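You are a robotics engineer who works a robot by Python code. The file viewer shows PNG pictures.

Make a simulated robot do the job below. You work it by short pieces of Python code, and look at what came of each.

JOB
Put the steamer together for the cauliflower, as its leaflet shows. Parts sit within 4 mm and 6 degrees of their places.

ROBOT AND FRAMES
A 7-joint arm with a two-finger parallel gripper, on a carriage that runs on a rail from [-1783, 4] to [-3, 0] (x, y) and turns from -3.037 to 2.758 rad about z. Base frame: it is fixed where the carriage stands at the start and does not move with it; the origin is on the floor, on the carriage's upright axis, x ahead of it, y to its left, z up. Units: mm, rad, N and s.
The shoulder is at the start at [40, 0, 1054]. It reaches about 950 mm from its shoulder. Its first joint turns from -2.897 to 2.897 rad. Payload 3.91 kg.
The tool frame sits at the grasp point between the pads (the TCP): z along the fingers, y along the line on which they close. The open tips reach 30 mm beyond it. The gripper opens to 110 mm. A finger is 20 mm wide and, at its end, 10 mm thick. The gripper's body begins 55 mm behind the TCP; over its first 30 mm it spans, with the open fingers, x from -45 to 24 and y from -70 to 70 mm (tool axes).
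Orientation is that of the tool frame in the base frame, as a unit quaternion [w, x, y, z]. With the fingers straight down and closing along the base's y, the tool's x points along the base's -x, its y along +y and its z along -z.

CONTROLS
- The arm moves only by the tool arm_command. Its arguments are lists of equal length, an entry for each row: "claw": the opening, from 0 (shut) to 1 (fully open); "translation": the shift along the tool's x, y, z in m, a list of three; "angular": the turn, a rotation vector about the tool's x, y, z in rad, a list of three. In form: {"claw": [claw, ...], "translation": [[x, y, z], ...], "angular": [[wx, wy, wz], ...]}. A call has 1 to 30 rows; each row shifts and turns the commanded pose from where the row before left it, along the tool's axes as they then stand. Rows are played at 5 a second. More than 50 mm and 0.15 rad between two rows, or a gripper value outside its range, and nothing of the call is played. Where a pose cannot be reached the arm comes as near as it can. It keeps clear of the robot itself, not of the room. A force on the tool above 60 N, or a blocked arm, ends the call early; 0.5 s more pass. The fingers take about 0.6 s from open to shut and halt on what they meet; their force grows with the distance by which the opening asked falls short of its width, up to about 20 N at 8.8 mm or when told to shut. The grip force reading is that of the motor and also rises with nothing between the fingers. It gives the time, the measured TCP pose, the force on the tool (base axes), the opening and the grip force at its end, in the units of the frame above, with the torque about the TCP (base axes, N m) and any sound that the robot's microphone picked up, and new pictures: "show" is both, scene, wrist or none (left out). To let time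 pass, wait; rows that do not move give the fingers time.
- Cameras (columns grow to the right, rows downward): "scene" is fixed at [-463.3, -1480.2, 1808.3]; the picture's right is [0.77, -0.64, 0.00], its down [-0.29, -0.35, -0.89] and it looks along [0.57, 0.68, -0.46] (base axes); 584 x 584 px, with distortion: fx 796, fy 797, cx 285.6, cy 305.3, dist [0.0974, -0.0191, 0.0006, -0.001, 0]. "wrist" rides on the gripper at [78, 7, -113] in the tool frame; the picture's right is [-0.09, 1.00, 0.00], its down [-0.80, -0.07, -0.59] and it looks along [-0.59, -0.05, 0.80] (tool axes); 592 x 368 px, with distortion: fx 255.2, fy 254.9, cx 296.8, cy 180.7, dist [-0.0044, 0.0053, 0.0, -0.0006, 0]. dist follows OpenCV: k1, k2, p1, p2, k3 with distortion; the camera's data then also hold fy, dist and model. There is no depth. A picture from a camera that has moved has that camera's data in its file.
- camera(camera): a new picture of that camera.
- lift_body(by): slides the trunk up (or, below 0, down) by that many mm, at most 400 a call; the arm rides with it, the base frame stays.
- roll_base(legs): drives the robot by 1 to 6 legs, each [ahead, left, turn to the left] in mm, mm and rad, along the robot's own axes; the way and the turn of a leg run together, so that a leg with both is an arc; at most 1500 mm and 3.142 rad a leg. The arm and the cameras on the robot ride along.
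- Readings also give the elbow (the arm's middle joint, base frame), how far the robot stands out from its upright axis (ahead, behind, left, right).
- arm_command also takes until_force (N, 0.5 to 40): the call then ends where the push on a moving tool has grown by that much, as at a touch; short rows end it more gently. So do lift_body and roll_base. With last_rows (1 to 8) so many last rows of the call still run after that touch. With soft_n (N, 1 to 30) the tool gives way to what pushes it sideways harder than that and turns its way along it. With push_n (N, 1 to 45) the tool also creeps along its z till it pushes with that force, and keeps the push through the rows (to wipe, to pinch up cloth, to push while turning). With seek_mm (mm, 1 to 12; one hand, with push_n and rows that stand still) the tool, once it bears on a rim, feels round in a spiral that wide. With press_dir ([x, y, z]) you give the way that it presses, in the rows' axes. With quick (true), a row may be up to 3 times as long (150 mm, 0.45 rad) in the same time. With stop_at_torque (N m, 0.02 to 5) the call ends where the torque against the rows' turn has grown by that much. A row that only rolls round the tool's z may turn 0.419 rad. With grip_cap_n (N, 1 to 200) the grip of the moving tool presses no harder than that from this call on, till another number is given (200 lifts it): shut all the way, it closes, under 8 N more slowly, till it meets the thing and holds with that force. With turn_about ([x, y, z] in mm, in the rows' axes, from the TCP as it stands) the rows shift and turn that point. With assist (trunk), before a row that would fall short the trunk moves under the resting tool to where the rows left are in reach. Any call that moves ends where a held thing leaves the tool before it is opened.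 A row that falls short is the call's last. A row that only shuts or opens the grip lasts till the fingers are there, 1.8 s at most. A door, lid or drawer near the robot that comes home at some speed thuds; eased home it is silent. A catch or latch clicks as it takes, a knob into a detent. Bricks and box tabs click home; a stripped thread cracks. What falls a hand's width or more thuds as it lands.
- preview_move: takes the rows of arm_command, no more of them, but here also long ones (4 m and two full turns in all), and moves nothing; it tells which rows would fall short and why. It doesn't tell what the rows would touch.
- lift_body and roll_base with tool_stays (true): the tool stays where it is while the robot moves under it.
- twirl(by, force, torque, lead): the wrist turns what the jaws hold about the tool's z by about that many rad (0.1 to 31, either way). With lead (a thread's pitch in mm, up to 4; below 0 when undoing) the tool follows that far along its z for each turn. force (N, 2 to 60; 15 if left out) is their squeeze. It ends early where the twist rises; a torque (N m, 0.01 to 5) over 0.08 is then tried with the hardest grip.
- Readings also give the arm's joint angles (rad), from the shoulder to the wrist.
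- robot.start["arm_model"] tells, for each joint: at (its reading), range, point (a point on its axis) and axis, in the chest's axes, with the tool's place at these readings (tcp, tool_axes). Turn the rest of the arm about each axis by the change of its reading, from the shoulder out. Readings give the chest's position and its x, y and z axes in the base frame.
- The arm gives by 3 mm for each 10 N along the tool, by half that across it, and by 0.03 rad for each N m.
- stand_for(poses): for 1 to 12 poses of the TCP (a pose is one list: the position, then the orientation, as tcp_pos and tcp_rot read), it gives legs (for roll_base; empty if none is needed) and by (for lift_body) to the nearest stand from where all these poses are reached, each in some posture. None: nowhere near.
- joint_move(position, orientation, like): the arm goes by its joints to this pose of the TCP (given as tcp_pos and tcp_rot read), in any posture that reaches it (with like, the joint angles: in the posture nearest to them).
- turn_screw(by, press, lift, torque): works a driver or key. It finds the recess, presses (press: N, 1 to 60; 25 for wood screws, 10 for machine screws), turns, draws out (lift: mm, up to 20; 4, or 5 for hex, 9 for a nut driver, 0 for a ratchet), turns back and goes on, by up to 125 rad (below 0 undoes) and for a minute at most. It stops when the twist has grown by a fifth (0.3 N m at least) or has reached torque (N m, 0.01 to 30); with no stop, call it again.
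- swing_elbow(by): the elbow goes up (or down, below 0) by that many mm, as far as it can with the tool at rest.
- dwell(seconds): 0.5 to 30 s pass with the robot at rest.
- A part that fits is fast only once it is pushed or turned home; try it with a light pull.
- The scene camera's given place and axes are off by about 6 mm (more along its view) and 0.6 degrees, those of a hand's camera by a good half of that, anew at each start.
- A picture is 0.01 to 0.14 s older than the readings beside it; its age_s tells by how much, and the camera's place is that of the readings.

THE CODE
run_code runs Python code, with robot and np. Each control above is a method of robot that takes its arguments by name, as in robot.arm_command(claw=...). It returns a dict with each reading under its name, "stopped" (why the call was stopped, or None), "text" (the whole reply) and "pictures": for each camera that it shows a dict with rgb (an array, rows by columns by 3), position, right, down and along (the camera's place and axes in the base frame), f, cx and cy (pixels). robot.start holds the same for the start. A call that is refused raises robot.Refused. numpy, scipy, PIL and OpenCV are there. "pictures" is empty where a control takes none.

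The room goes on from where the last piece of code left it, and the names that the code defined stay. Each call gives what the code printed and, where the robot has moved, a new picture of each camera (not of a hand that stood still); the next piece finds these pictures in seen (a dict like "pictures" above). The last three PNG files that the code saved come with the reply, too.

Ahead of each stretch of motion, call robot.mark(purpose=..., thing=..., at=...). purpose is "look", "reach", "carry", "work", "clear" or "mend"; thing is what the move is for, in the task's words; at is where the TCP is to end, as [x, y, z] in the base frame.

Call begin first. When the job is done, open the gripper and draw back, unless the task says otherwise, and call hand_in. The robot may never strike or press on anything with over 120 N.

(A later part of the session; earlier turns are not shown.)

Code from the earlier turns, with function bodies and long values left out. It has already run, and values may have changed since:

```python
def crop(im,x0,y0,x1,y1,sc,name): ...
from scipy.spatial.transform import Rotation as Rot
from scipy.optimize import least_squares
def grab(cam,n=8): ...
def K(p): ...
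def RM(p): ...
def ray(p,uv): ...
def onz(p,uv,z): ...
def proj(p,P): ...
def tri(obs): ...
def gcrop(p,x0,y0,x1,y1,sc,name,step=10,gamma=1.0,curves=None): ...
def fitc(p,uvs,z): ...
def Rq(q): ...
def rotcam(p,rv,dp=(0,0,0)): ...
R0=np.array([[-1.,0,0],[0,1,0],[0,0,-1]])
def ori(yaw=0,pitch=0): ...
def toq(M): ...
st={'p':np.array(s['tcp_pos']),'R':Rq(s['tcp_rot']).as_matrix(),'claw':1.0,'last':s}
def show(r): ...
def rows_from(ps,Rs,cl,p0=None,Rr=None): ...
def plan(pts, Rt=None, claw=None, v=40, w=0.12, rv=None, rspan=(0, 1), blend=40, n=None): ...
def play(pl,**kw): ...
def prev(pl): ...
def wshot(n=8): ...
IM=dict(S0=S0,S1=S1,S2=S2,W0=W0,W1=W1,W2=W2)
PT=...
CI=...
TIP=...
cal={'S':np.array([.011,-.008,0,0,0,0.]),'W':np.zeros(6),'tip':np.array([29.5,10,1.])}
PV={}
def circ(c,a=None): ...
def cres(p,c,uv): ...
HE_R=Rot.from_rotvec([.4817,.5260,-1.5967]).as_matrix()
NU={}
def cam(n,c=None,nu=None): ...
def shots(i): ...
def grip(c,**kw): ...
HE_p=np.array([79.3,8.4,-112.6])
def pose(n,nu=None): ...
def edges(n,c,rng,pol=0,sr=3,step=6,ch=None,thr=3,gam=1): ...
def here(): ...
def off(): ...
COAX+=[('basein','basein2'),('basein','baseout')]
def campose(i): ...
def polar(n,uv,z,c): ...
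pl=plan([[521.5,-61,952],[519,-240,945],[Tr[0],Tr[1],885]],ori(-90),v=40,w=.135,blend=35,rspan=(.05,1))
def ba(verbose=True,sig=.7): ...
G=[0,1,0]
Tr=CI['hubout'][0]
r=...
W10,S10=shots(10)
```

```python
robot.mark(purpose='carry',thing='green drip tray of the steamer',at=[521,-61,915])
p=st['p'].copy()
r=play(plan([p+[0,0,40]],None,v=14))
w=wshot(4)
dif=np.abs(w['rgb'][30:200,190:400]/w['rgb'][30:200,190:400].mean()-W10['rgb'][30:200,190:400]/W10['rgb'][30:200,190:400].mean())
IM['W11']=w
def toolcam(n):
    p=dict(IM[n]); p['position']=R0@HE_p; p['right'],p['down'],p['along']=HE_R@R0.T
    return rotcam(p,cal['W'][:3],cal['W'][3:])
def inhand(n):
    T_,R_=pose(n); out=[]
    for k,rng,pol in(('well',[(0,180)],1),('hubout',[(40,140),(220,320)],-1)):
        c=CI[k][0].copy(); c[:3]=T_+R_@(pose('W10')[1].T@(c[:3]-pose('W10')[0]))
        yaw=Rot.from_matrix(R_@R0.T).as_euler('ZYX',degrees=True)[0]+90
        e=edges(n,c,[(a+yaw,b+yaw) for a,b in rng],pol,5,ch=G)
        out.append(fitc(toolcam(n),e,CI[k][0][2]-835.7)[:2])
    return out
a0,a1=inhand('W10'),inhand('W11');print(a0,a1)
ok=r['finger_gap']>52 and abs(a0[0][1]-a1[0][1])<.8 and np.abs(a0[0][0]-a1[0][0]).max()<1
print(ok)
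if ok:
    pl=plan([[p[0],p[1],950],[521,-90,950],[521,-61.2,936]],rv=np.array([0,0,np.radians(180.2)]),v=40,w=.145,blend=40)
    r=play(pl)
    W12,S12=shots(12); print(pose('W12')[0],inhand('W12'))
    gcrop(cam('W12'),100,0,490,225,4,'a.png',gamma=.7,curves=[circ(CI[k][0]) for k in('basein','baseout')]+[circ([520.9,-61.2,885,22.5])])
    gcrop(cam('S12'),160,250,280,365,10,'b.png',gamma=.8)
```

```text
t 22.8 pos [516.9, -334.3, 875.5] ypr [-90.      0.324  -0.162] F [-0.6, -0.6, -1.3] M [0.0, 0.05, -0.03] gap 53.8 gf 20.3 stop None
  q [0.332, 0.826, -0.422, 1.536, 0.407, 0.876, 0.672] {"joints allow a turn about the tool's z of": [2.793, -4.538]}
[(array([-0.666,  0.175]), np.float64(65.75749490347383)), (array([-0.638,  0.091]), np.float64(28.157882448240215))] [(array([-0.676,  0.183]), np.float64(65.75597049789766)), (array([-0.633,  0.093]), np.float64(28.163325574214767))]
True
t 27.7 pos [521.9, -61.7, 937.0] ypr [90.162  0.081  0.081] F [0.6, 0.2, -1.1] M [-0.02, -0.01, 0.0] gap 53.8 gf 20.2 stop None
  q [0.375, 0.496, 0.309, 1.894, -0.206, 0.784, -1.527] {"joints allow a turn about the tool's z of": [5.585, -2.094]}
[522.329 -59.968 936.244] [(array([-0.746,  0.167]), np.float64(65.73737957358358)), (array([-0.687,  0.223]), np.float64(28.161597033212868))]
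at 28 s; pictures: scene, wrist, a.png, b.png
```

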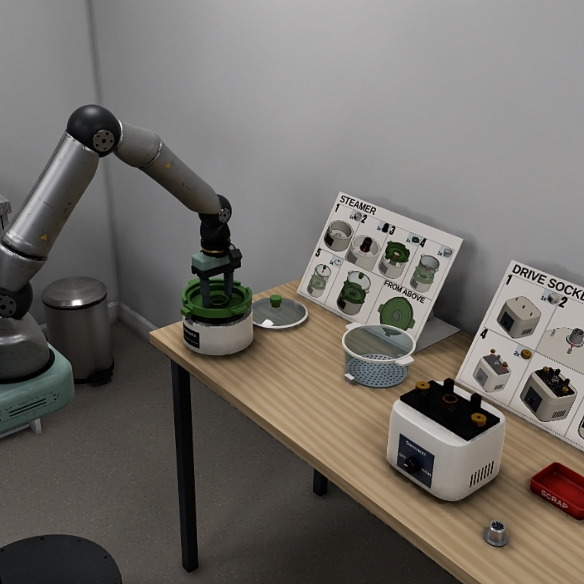

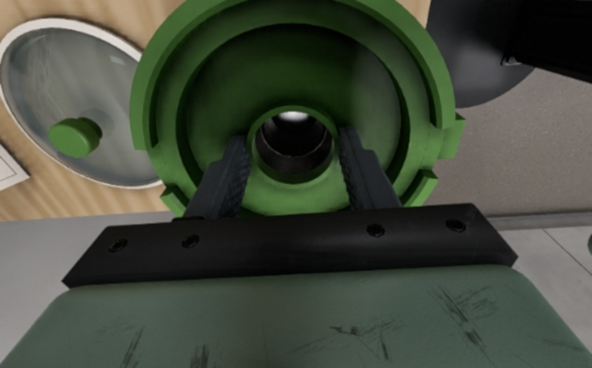

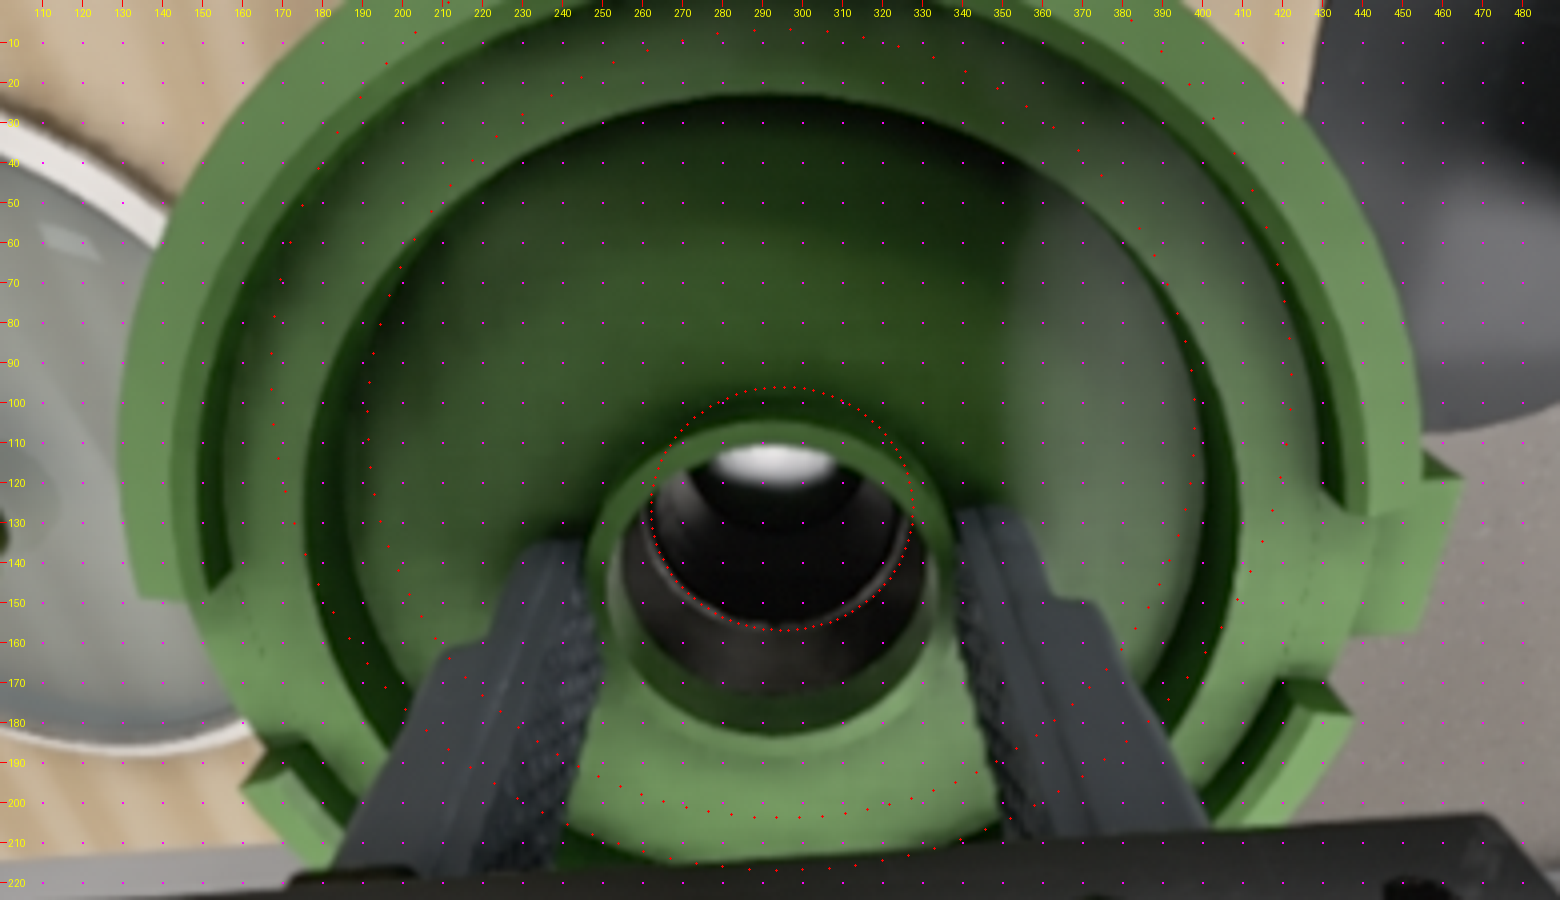

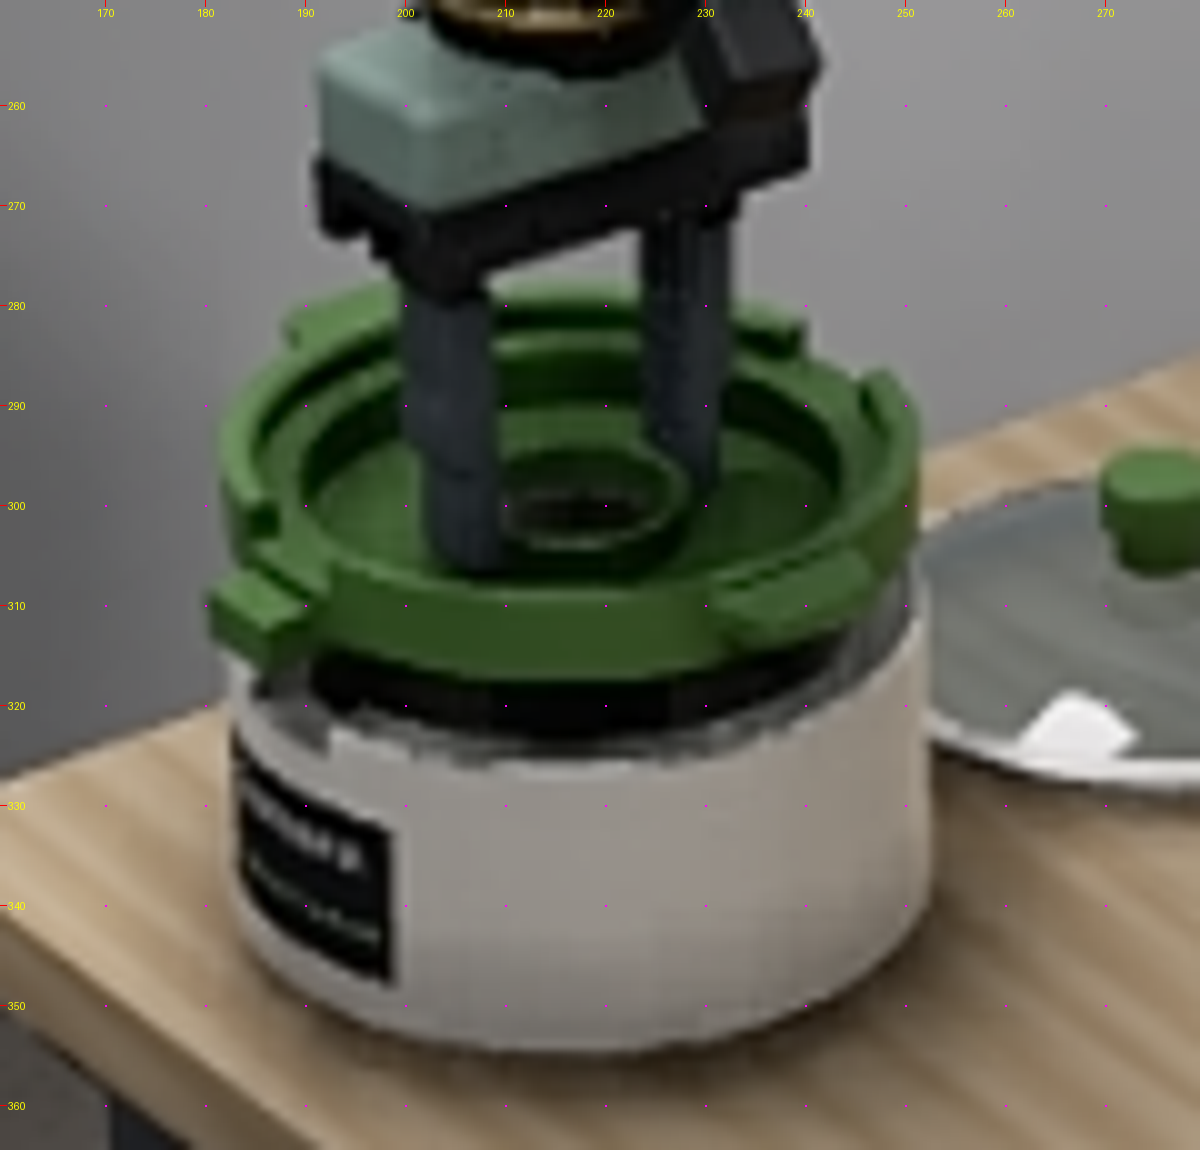

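```python
e=edges('W12',[521.6,-61.2,885,19.8],[(10,170)],1,2.5,gam=.6)
tc=toolcam('W12')
for z in(-50.5,-51.5,-52.5):
    q=least_squares(lambda x:cres(tc,[x[0],x[1],z,19.8],e),[0,0]); print(z,q.x,np.abs(q.fun).max(),len(e))
# lid as a further reference for the hand's place
e2=edges('W12',CI['lid'][0],[(20,130)],-1,3,ch=[0,0,1]); c=CI['lid'][0]
q=least_squares(lambda x:cres(cam('W12'),[x[0],x[1],c[2],c[3]],e2),c[:2]);print(q.x-c[:2],np.abs(q.fun).max())
P=onz(tc,[(134,148.5),(159.5,196.5),(454.7,125.5),(437.5,178.5)],829-835.7)[:,:2]-[-.7,.2]; print(np.degrees(np.arctan2(P[:,1],P[:,0])),np.hypot(*P.T))
print(st['p'])
```

```text
-50.5 [-0.171  0.66 ] 1.1000049194467356 22
-51.5 [0.441 0.648] 1.182744840746125 22
-52.5 [1.054 0.637] 1.265694386698213 22
[1.042 0.357] 0.25022649424947013
[-101.891  -79.182  100.991   78.554] [83.837 83.408 83.962 83.322]
[521.  -61.2 936. ]
at 28 s; pictures: none, as the robot has not moved
```

```python
p=st['p']+[-.35,.6,0]
r=play(plan([p+[0,0,-5],p+[0,0,-28]],None,v=3,blend=2),until_force=8)
W13,S13=shots(13); print(pose('W13')[0],inhand('W13'))
gcrop(cam('W13'),100,0,490,225,4,'a.png',gamma=.7)
gcrop(cam('S13'),160,250,280,365,10,'b.png',gamma=.8)
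```

```text
t 30.8 pos [521.2, -62.1, 913.3] ypr [89.919  0.162 -0.   ] F [0.2, 1.1, 0.0] M [-0.11, 0.03, 0.0] gap 53.8 gf 20.5 stop stopped in row 11: the force on the tool changed by as much as was asked; the commanded pose now lies on the row's line, as far along as the tool got
  q [0.36, 0.534, 0.293, 1.911, -0.227, 0.724, -1.503] {"joints allow a turn about the tool's z of": [5.585, -2.269], 'stopped in row 11': "the force on the tool changed by as much as was asked; the commanded pose now lies on the row's line, as far along as the tool got"}
[521.255 -60.942 913.259] [(array([-0.663,  0.144]), np.float64(65.78632453129408)), (array([-0.682,  0.139]), np.float64(28.173357481256936))]
at 31 s; pictures: scene, wrist, a.png, b.png
```

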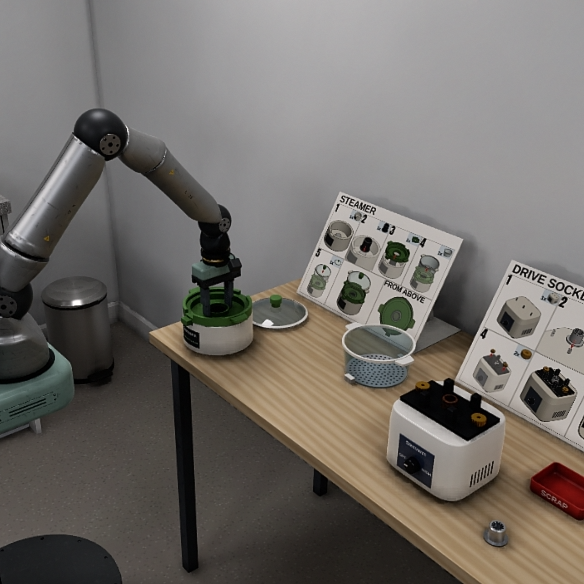

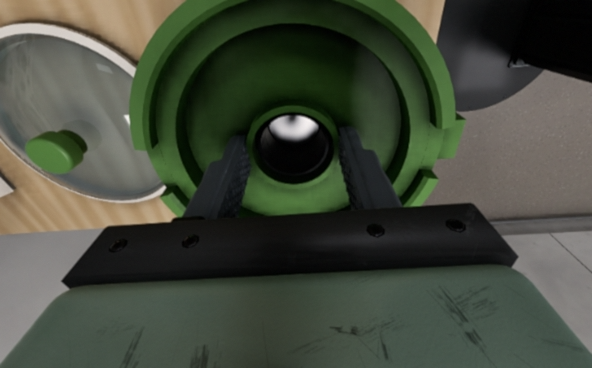

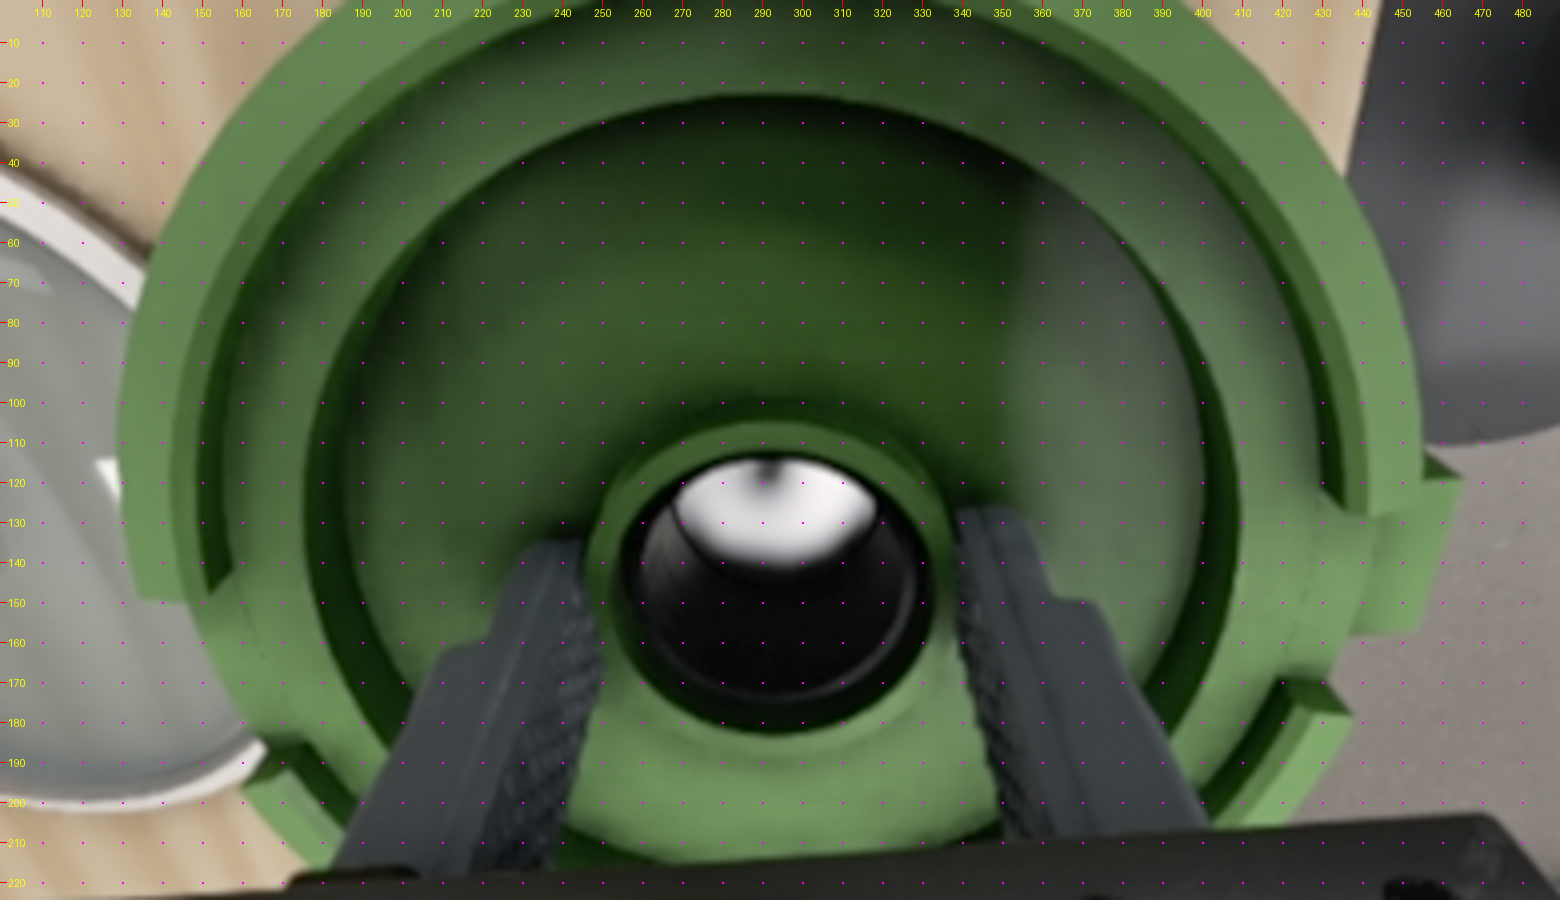

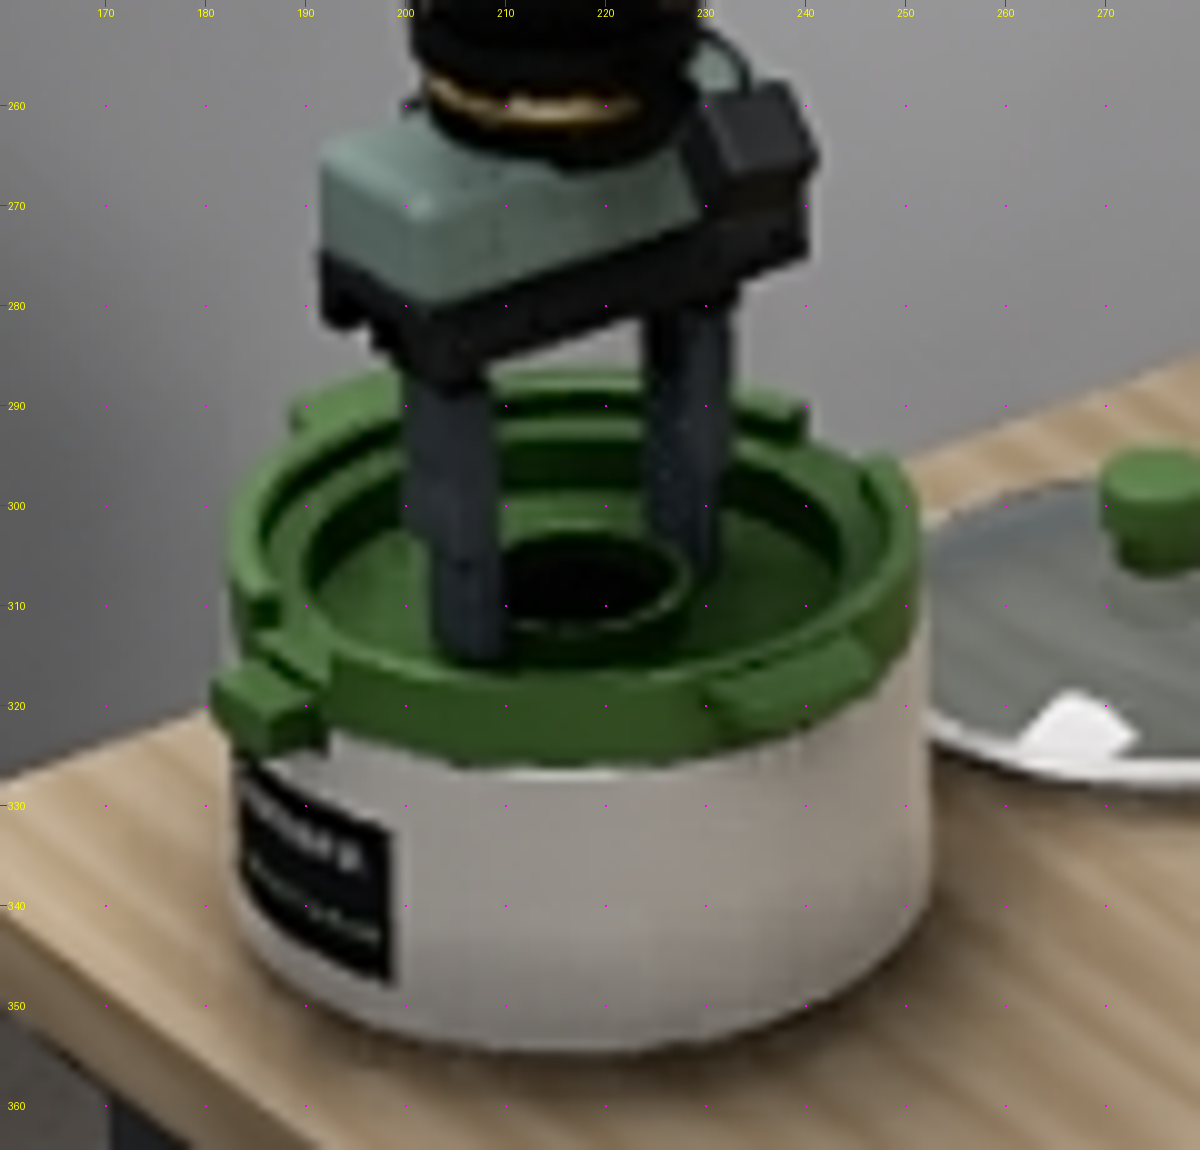

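```python
robot.mark(purpose='work',thing='green drip tray of the steamer',at=[521.2,-61,913])
r=play(plan([st['p']+[0,0,-9]],None,v=2),until_force=18)
W14,S14=shots(14); print(pose('W14')[0],inhand('W14'))
```

```text
t 32.6 pos [521.1, -62.1, 913.2] ypr [89.676  0.162 -0.   ] F [0.8, -1.0, 0.1] M [0.03, -0.11, -0.06] gap 53.8 gf 20.0 stop stopped in row 6: the force on the tool changed by as much as was asked; the commanded pose now lies on the row's line, as far along as the tool got
  q [0.361, 0.536, 0.295, 1.911, -0.225, 0.728, -1.504] {"joints allow a turn about the tool's z of": [5.585, -2.269], 'stopped in row 6': "the force on the tool changed by as much as was asked; the commanded pose now lies on the row's line, as far along as the tool got"}
[521.148 -60.937 913.182] [(array([-0.599,  0.134]), np.float64(65.83039434717783)), (array([-0.652,  0.132]), np.float64(28.170392791567586))]
at 33 s; pictures: scene, wrist
```

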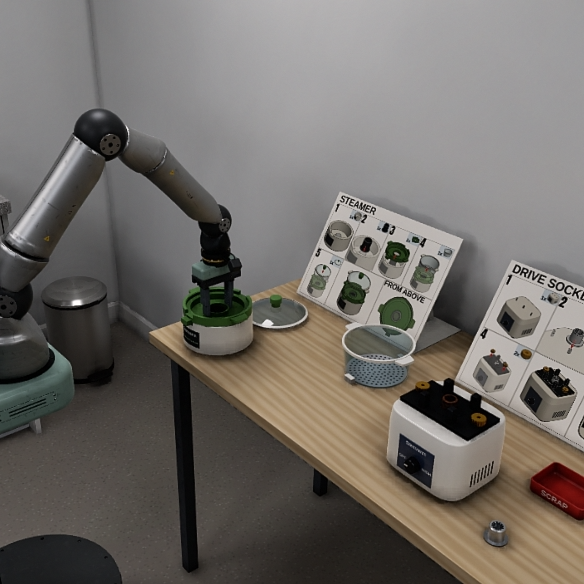

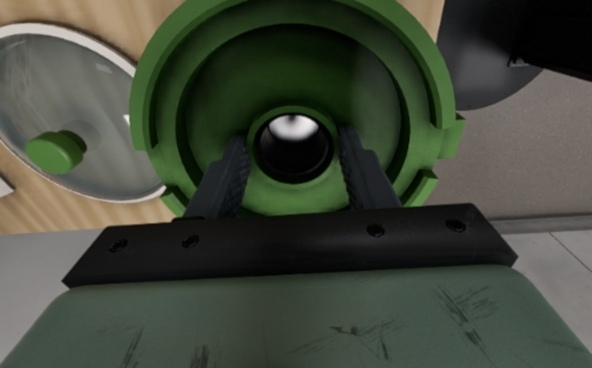

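```python
print('tray shoulder',[(z,polar('S0',[(287.3,406.6)],z,Tr),polar('W5',[(127,135),(100,81.5)],z,Tr)) for z in (805,807,809,811)])
Bk=CI['bskin'][0]
for z in(801,803,805):
    print('floor edge',z,polar('W2',[(86.7,90),(110,136),(168,165.7),(140,160)],z,Bk),'outer',polar('W2',[(217.5,115),(190,66),(170,55)],z,Bk),polar('W3',[(143,178),(100,93)],z,Bk),polar('S0',[(378,387.7)],z,Bk))
print('back lug',polar('W2',[(158.3,171),(177.3,171),(179.7,178.5),(161,178.5)],813.5,Bk),'front',polar('W2',[(107.3,33.5),(133.5,33.3),(137.7,48),(112.5,48)],813.5,Bk))
cv=[circ([Bk[0],Bk[1],z,r_]) for z,r_ in((801,74),(880.3,78.7),(880.3,84.5))]
gcrop(cam('S14'),335,315,420,395,15,'a.png',gamma=1,curves=cv)
gcrop(cam('W9'),420,80,592,240,8,'b.png',gamma=1,curves=cv)
gcrop(cam('W3'),0,120,170,280,8,'c.png',gamma=1,curves=cv)
```

```text
tray shoulder [(805, [[78.7, -129.7]], [[82.7, 66.0], [81.1, 108.8]]), (807, [[81.5, -129.7]], [[83.7, 67.0], [82.7, 108.8]]), (809, [[84.4, -129.7]], [[84.8, 67.9], [84.2, 108.7]]), (811, [[87.2, -129.7]], [[85.9, 68.8], [85.8, 108.6]])]
floor edge 801 [[73.4, -117.8], [72.2, -71.4], [73.9, -9.7], [76.5, -37.5]] outer [[75.1, 84.2], [77.5, 129.2], [74.8, 145.2]] [[74.9, 66.5], [78.1, 115.0]] [[70.9, -131.4]]
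floor edge 803 [[72.2, -118.7], [70.3, -71.6], [72.5, -8.8], [74.7, -37.1]] outer [[75.7, 84.8], [78.4, 129.1], [75.5, 144.7]] [[75.9, 67.9], [79.7, 114.8]] [[73.9, -131.7]]
floor edge 805 [[71.0, -119.7], [68.5, -71.9], [71.2, -8.0], [72.9, -36.6]] outer [[76.4, 85.4], [79.2, 128.9], [76.3, 144.3]] [[76.9, 69.2], [81.3, 114.7]] [[76.9, -132.0]]
back lug [[75.3, -15.7], [74.9, 3.7], [87.1, 2.4], [87.5, -14.4]] front [[86.6, -177.1], [87.0, 166.2], [74.4, 165.2], [74.3, -175.5]]
at 33 s; pictures: a.png, b.png, c.png
```

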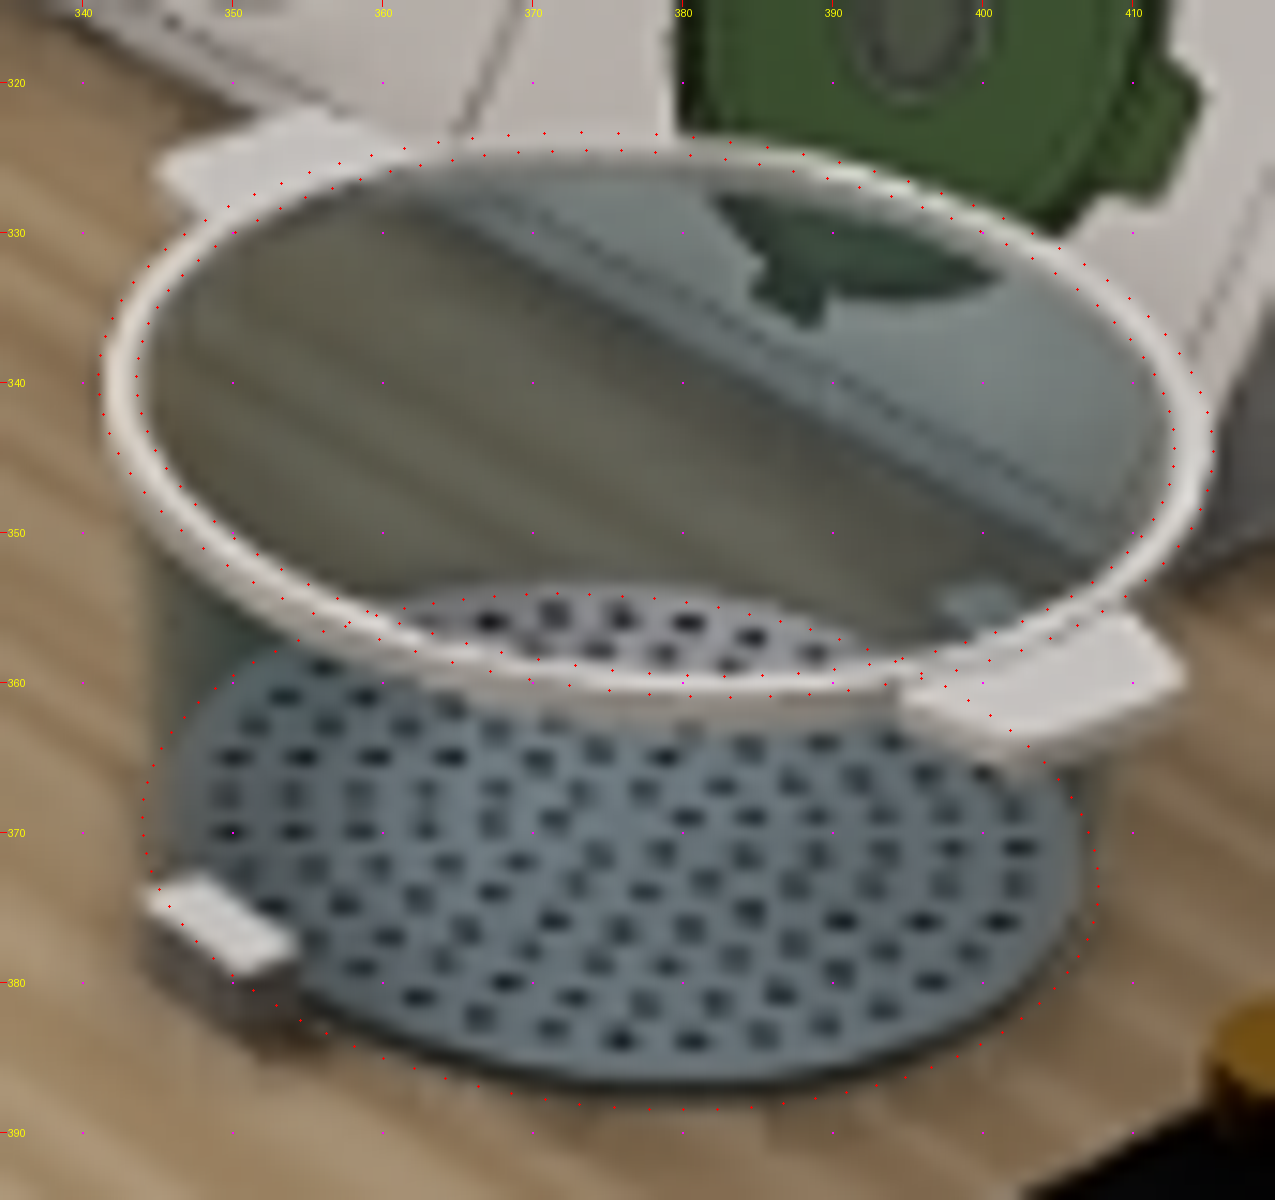

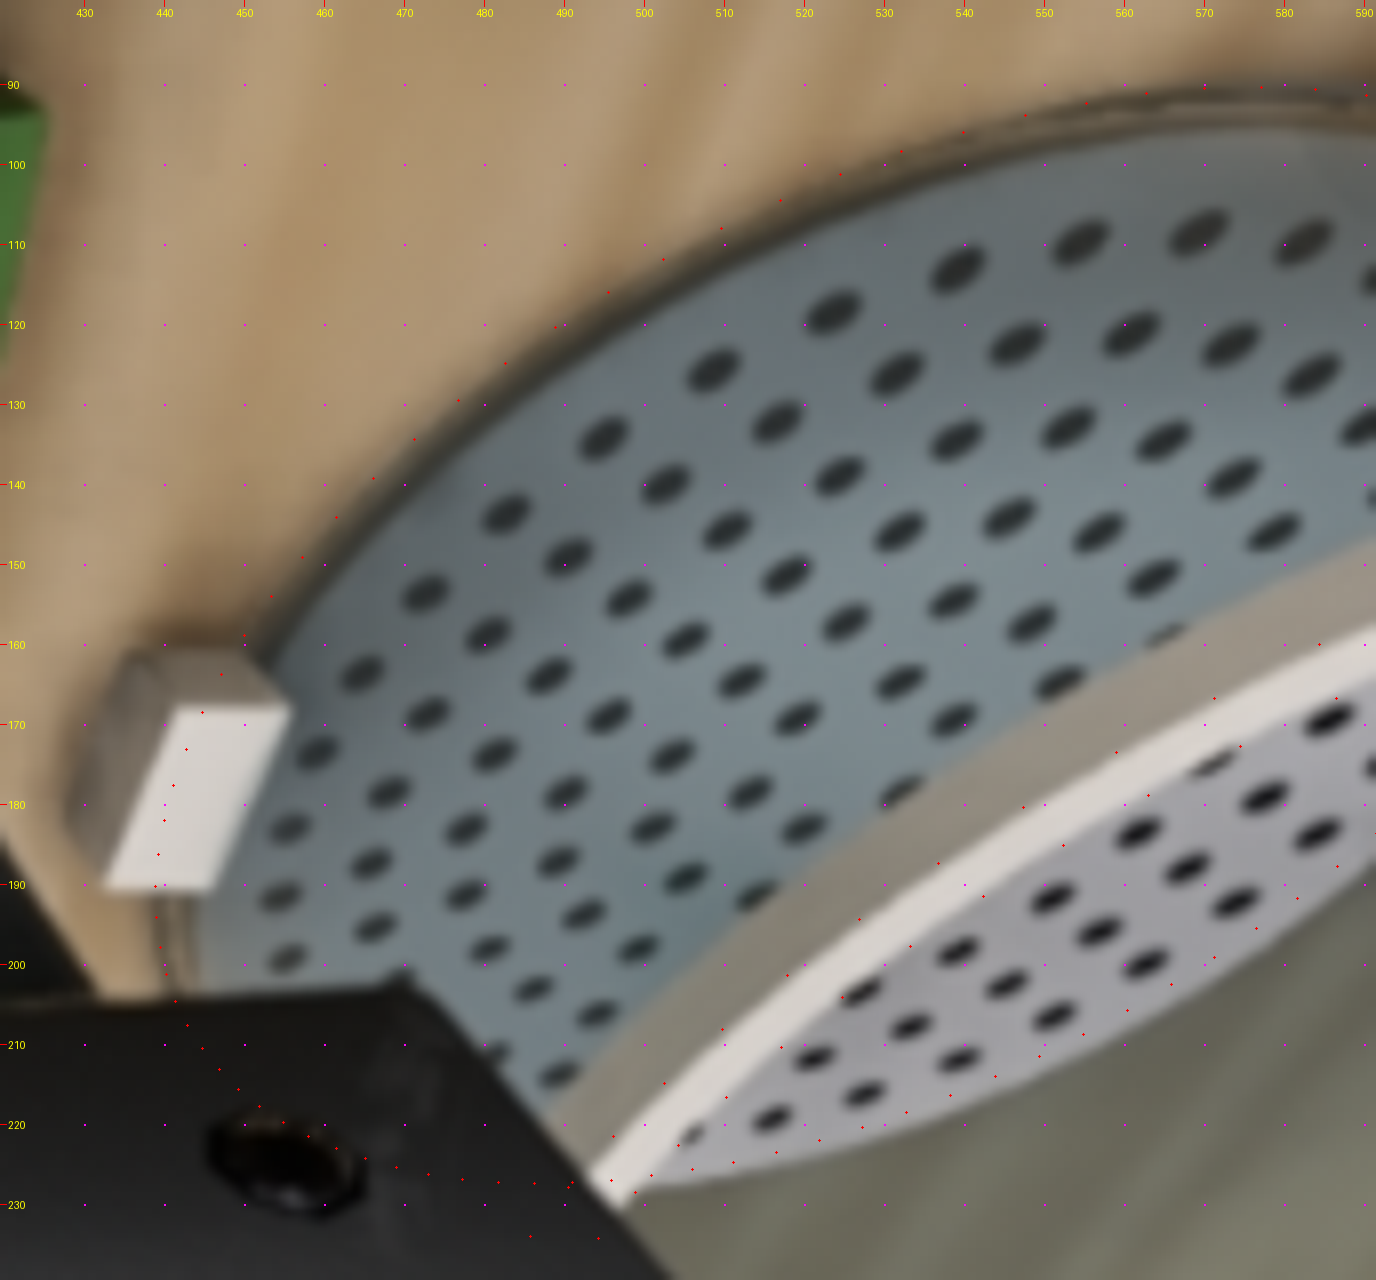

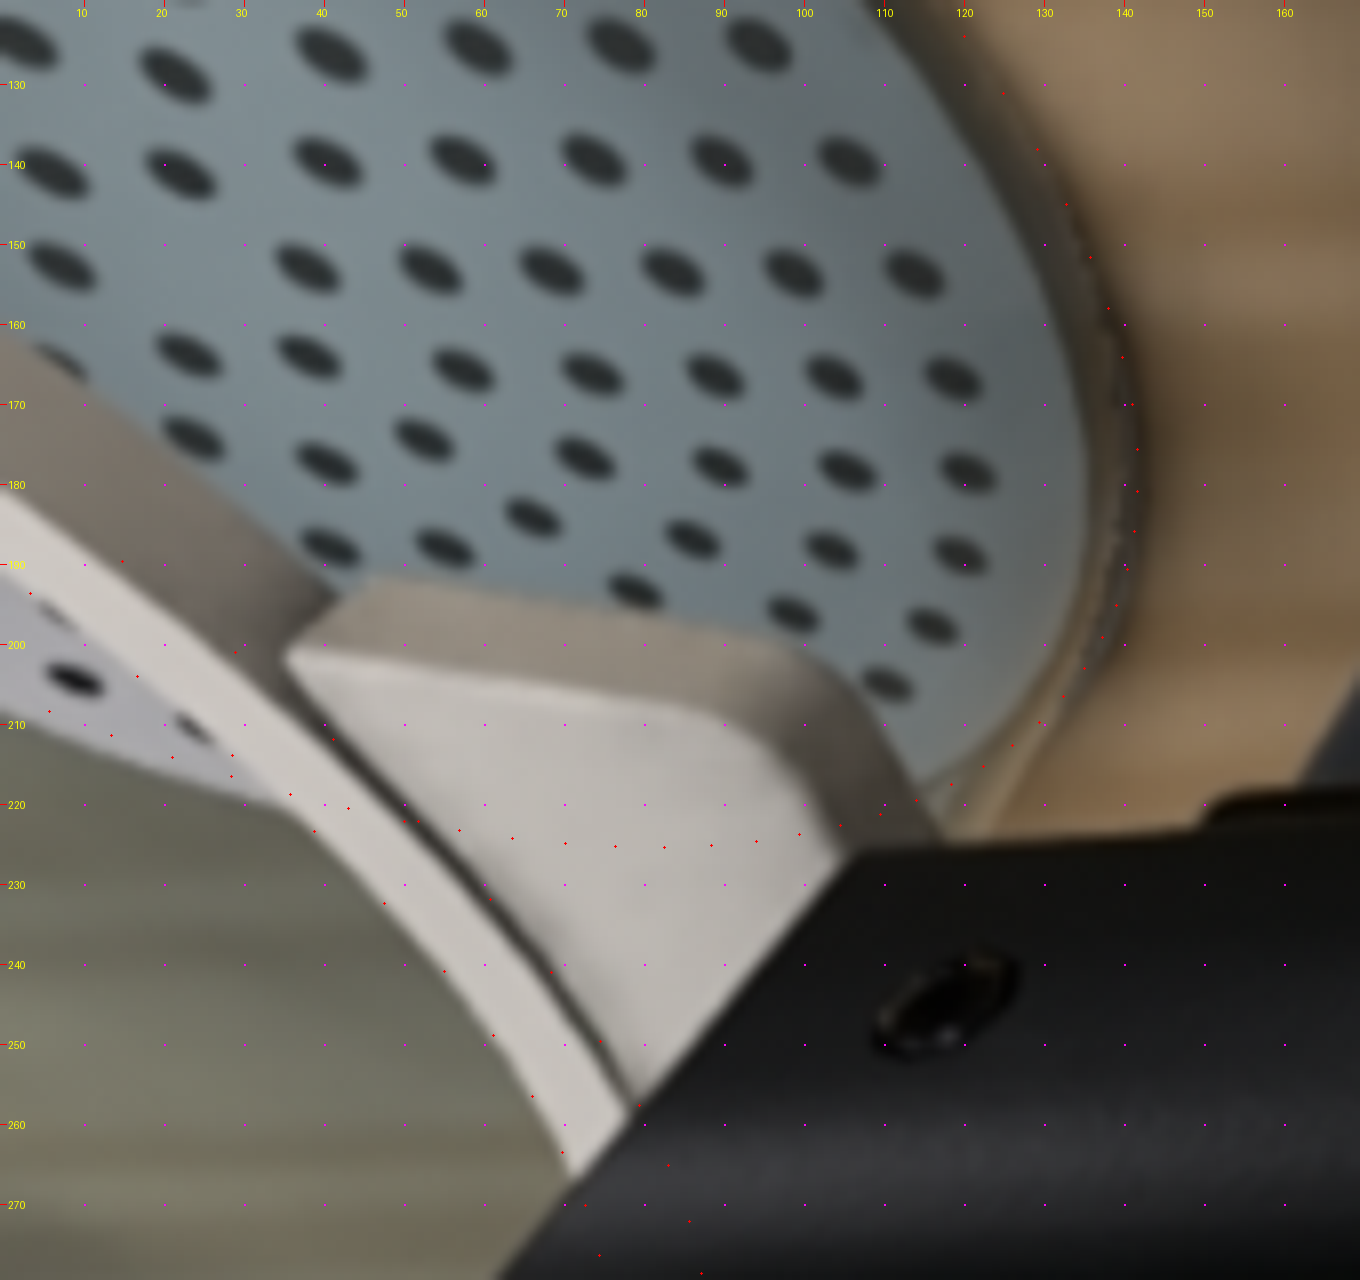

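```python
robot.mark(purpose='clear',thing='green drip tray of the steamer',at=[521,-61,960])
r=grip(0.66)
st['p'],st['R']=[np.array(a) for a in pose('W14')]
Rg=ori(84.3)@Rot.from_euler('x',5.5,degrees=True).as_matrix()
a=np.radians(174.3); Pg=np.array([Bk[0]+80.3*np.cos(a),Bk[1]+80.3*np.sin(a),869]); print(Pg,Rg)
robot.mark(purpose='reach',thing='basket of the steamer',at=Pg.tolist())
ps,Rs,cl=plan([[521.2,-61,968],[600,-290,965],Pg-Rg[:,2]*62],Rg,claw=0.33,v=40,blend=35)
cl[0]=cl[1]=cl[2]=0.66
r=play((ps,Rs,cl))
W15,S15=shots(15); print(pose('W15')[0])
gcrop(cam('W15'),0,0,400,260,4,'a.png',gamma=1,curves=cv)
gcrop(cam('S15'),160,265,280,365,10,'b.png',gamma=.8,curves=[circ([520.9,-61.2,CI[k][0][2]+77.5,CI[k][0][3]]) for k in('hubout','well','rimin')])
```

```text
t 33.1 pos [521.0, -62.1, 913.2] ypr [89.676  0.162 -0.   ] F [0.0, -0.3, -0.3] M [0.02, -0.01, 0.01] gap 73.0 gf 0.1 stop None
  q [0.361, 0.536, 0.293, 1.911, -0.225, 0.726, -1.504] {'mean force': [0.51, 0.21, 0.16], "joints allow a turn about the tool's z of": [5.585, -2.269]}
[ 645.557 -400.015  869.   ] [[-0.099 -0.99   0.095]
 [-0.995  0.099 -0.01 ]
 [ 0.    -0.096 -0.995]]
t 36.0 pos [640.2, -398.0, 927.7] ypr [84.717  0.162 -5.283] F [0.2, -0.8, 0.4] M [-0.06, 0.02, 0.01] gap 35.9 gf 0.1 stop None
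  q [0.696, 1.073, 0.251, 0.822, -0.192, 1.185, -1.995] {"joints allow a turn about the tool's z of": [5.411, -1.047]}
[ 641.207 -397.274  928.337]
at 36 s; pictures: scene, wrist, a.png, b.png
```

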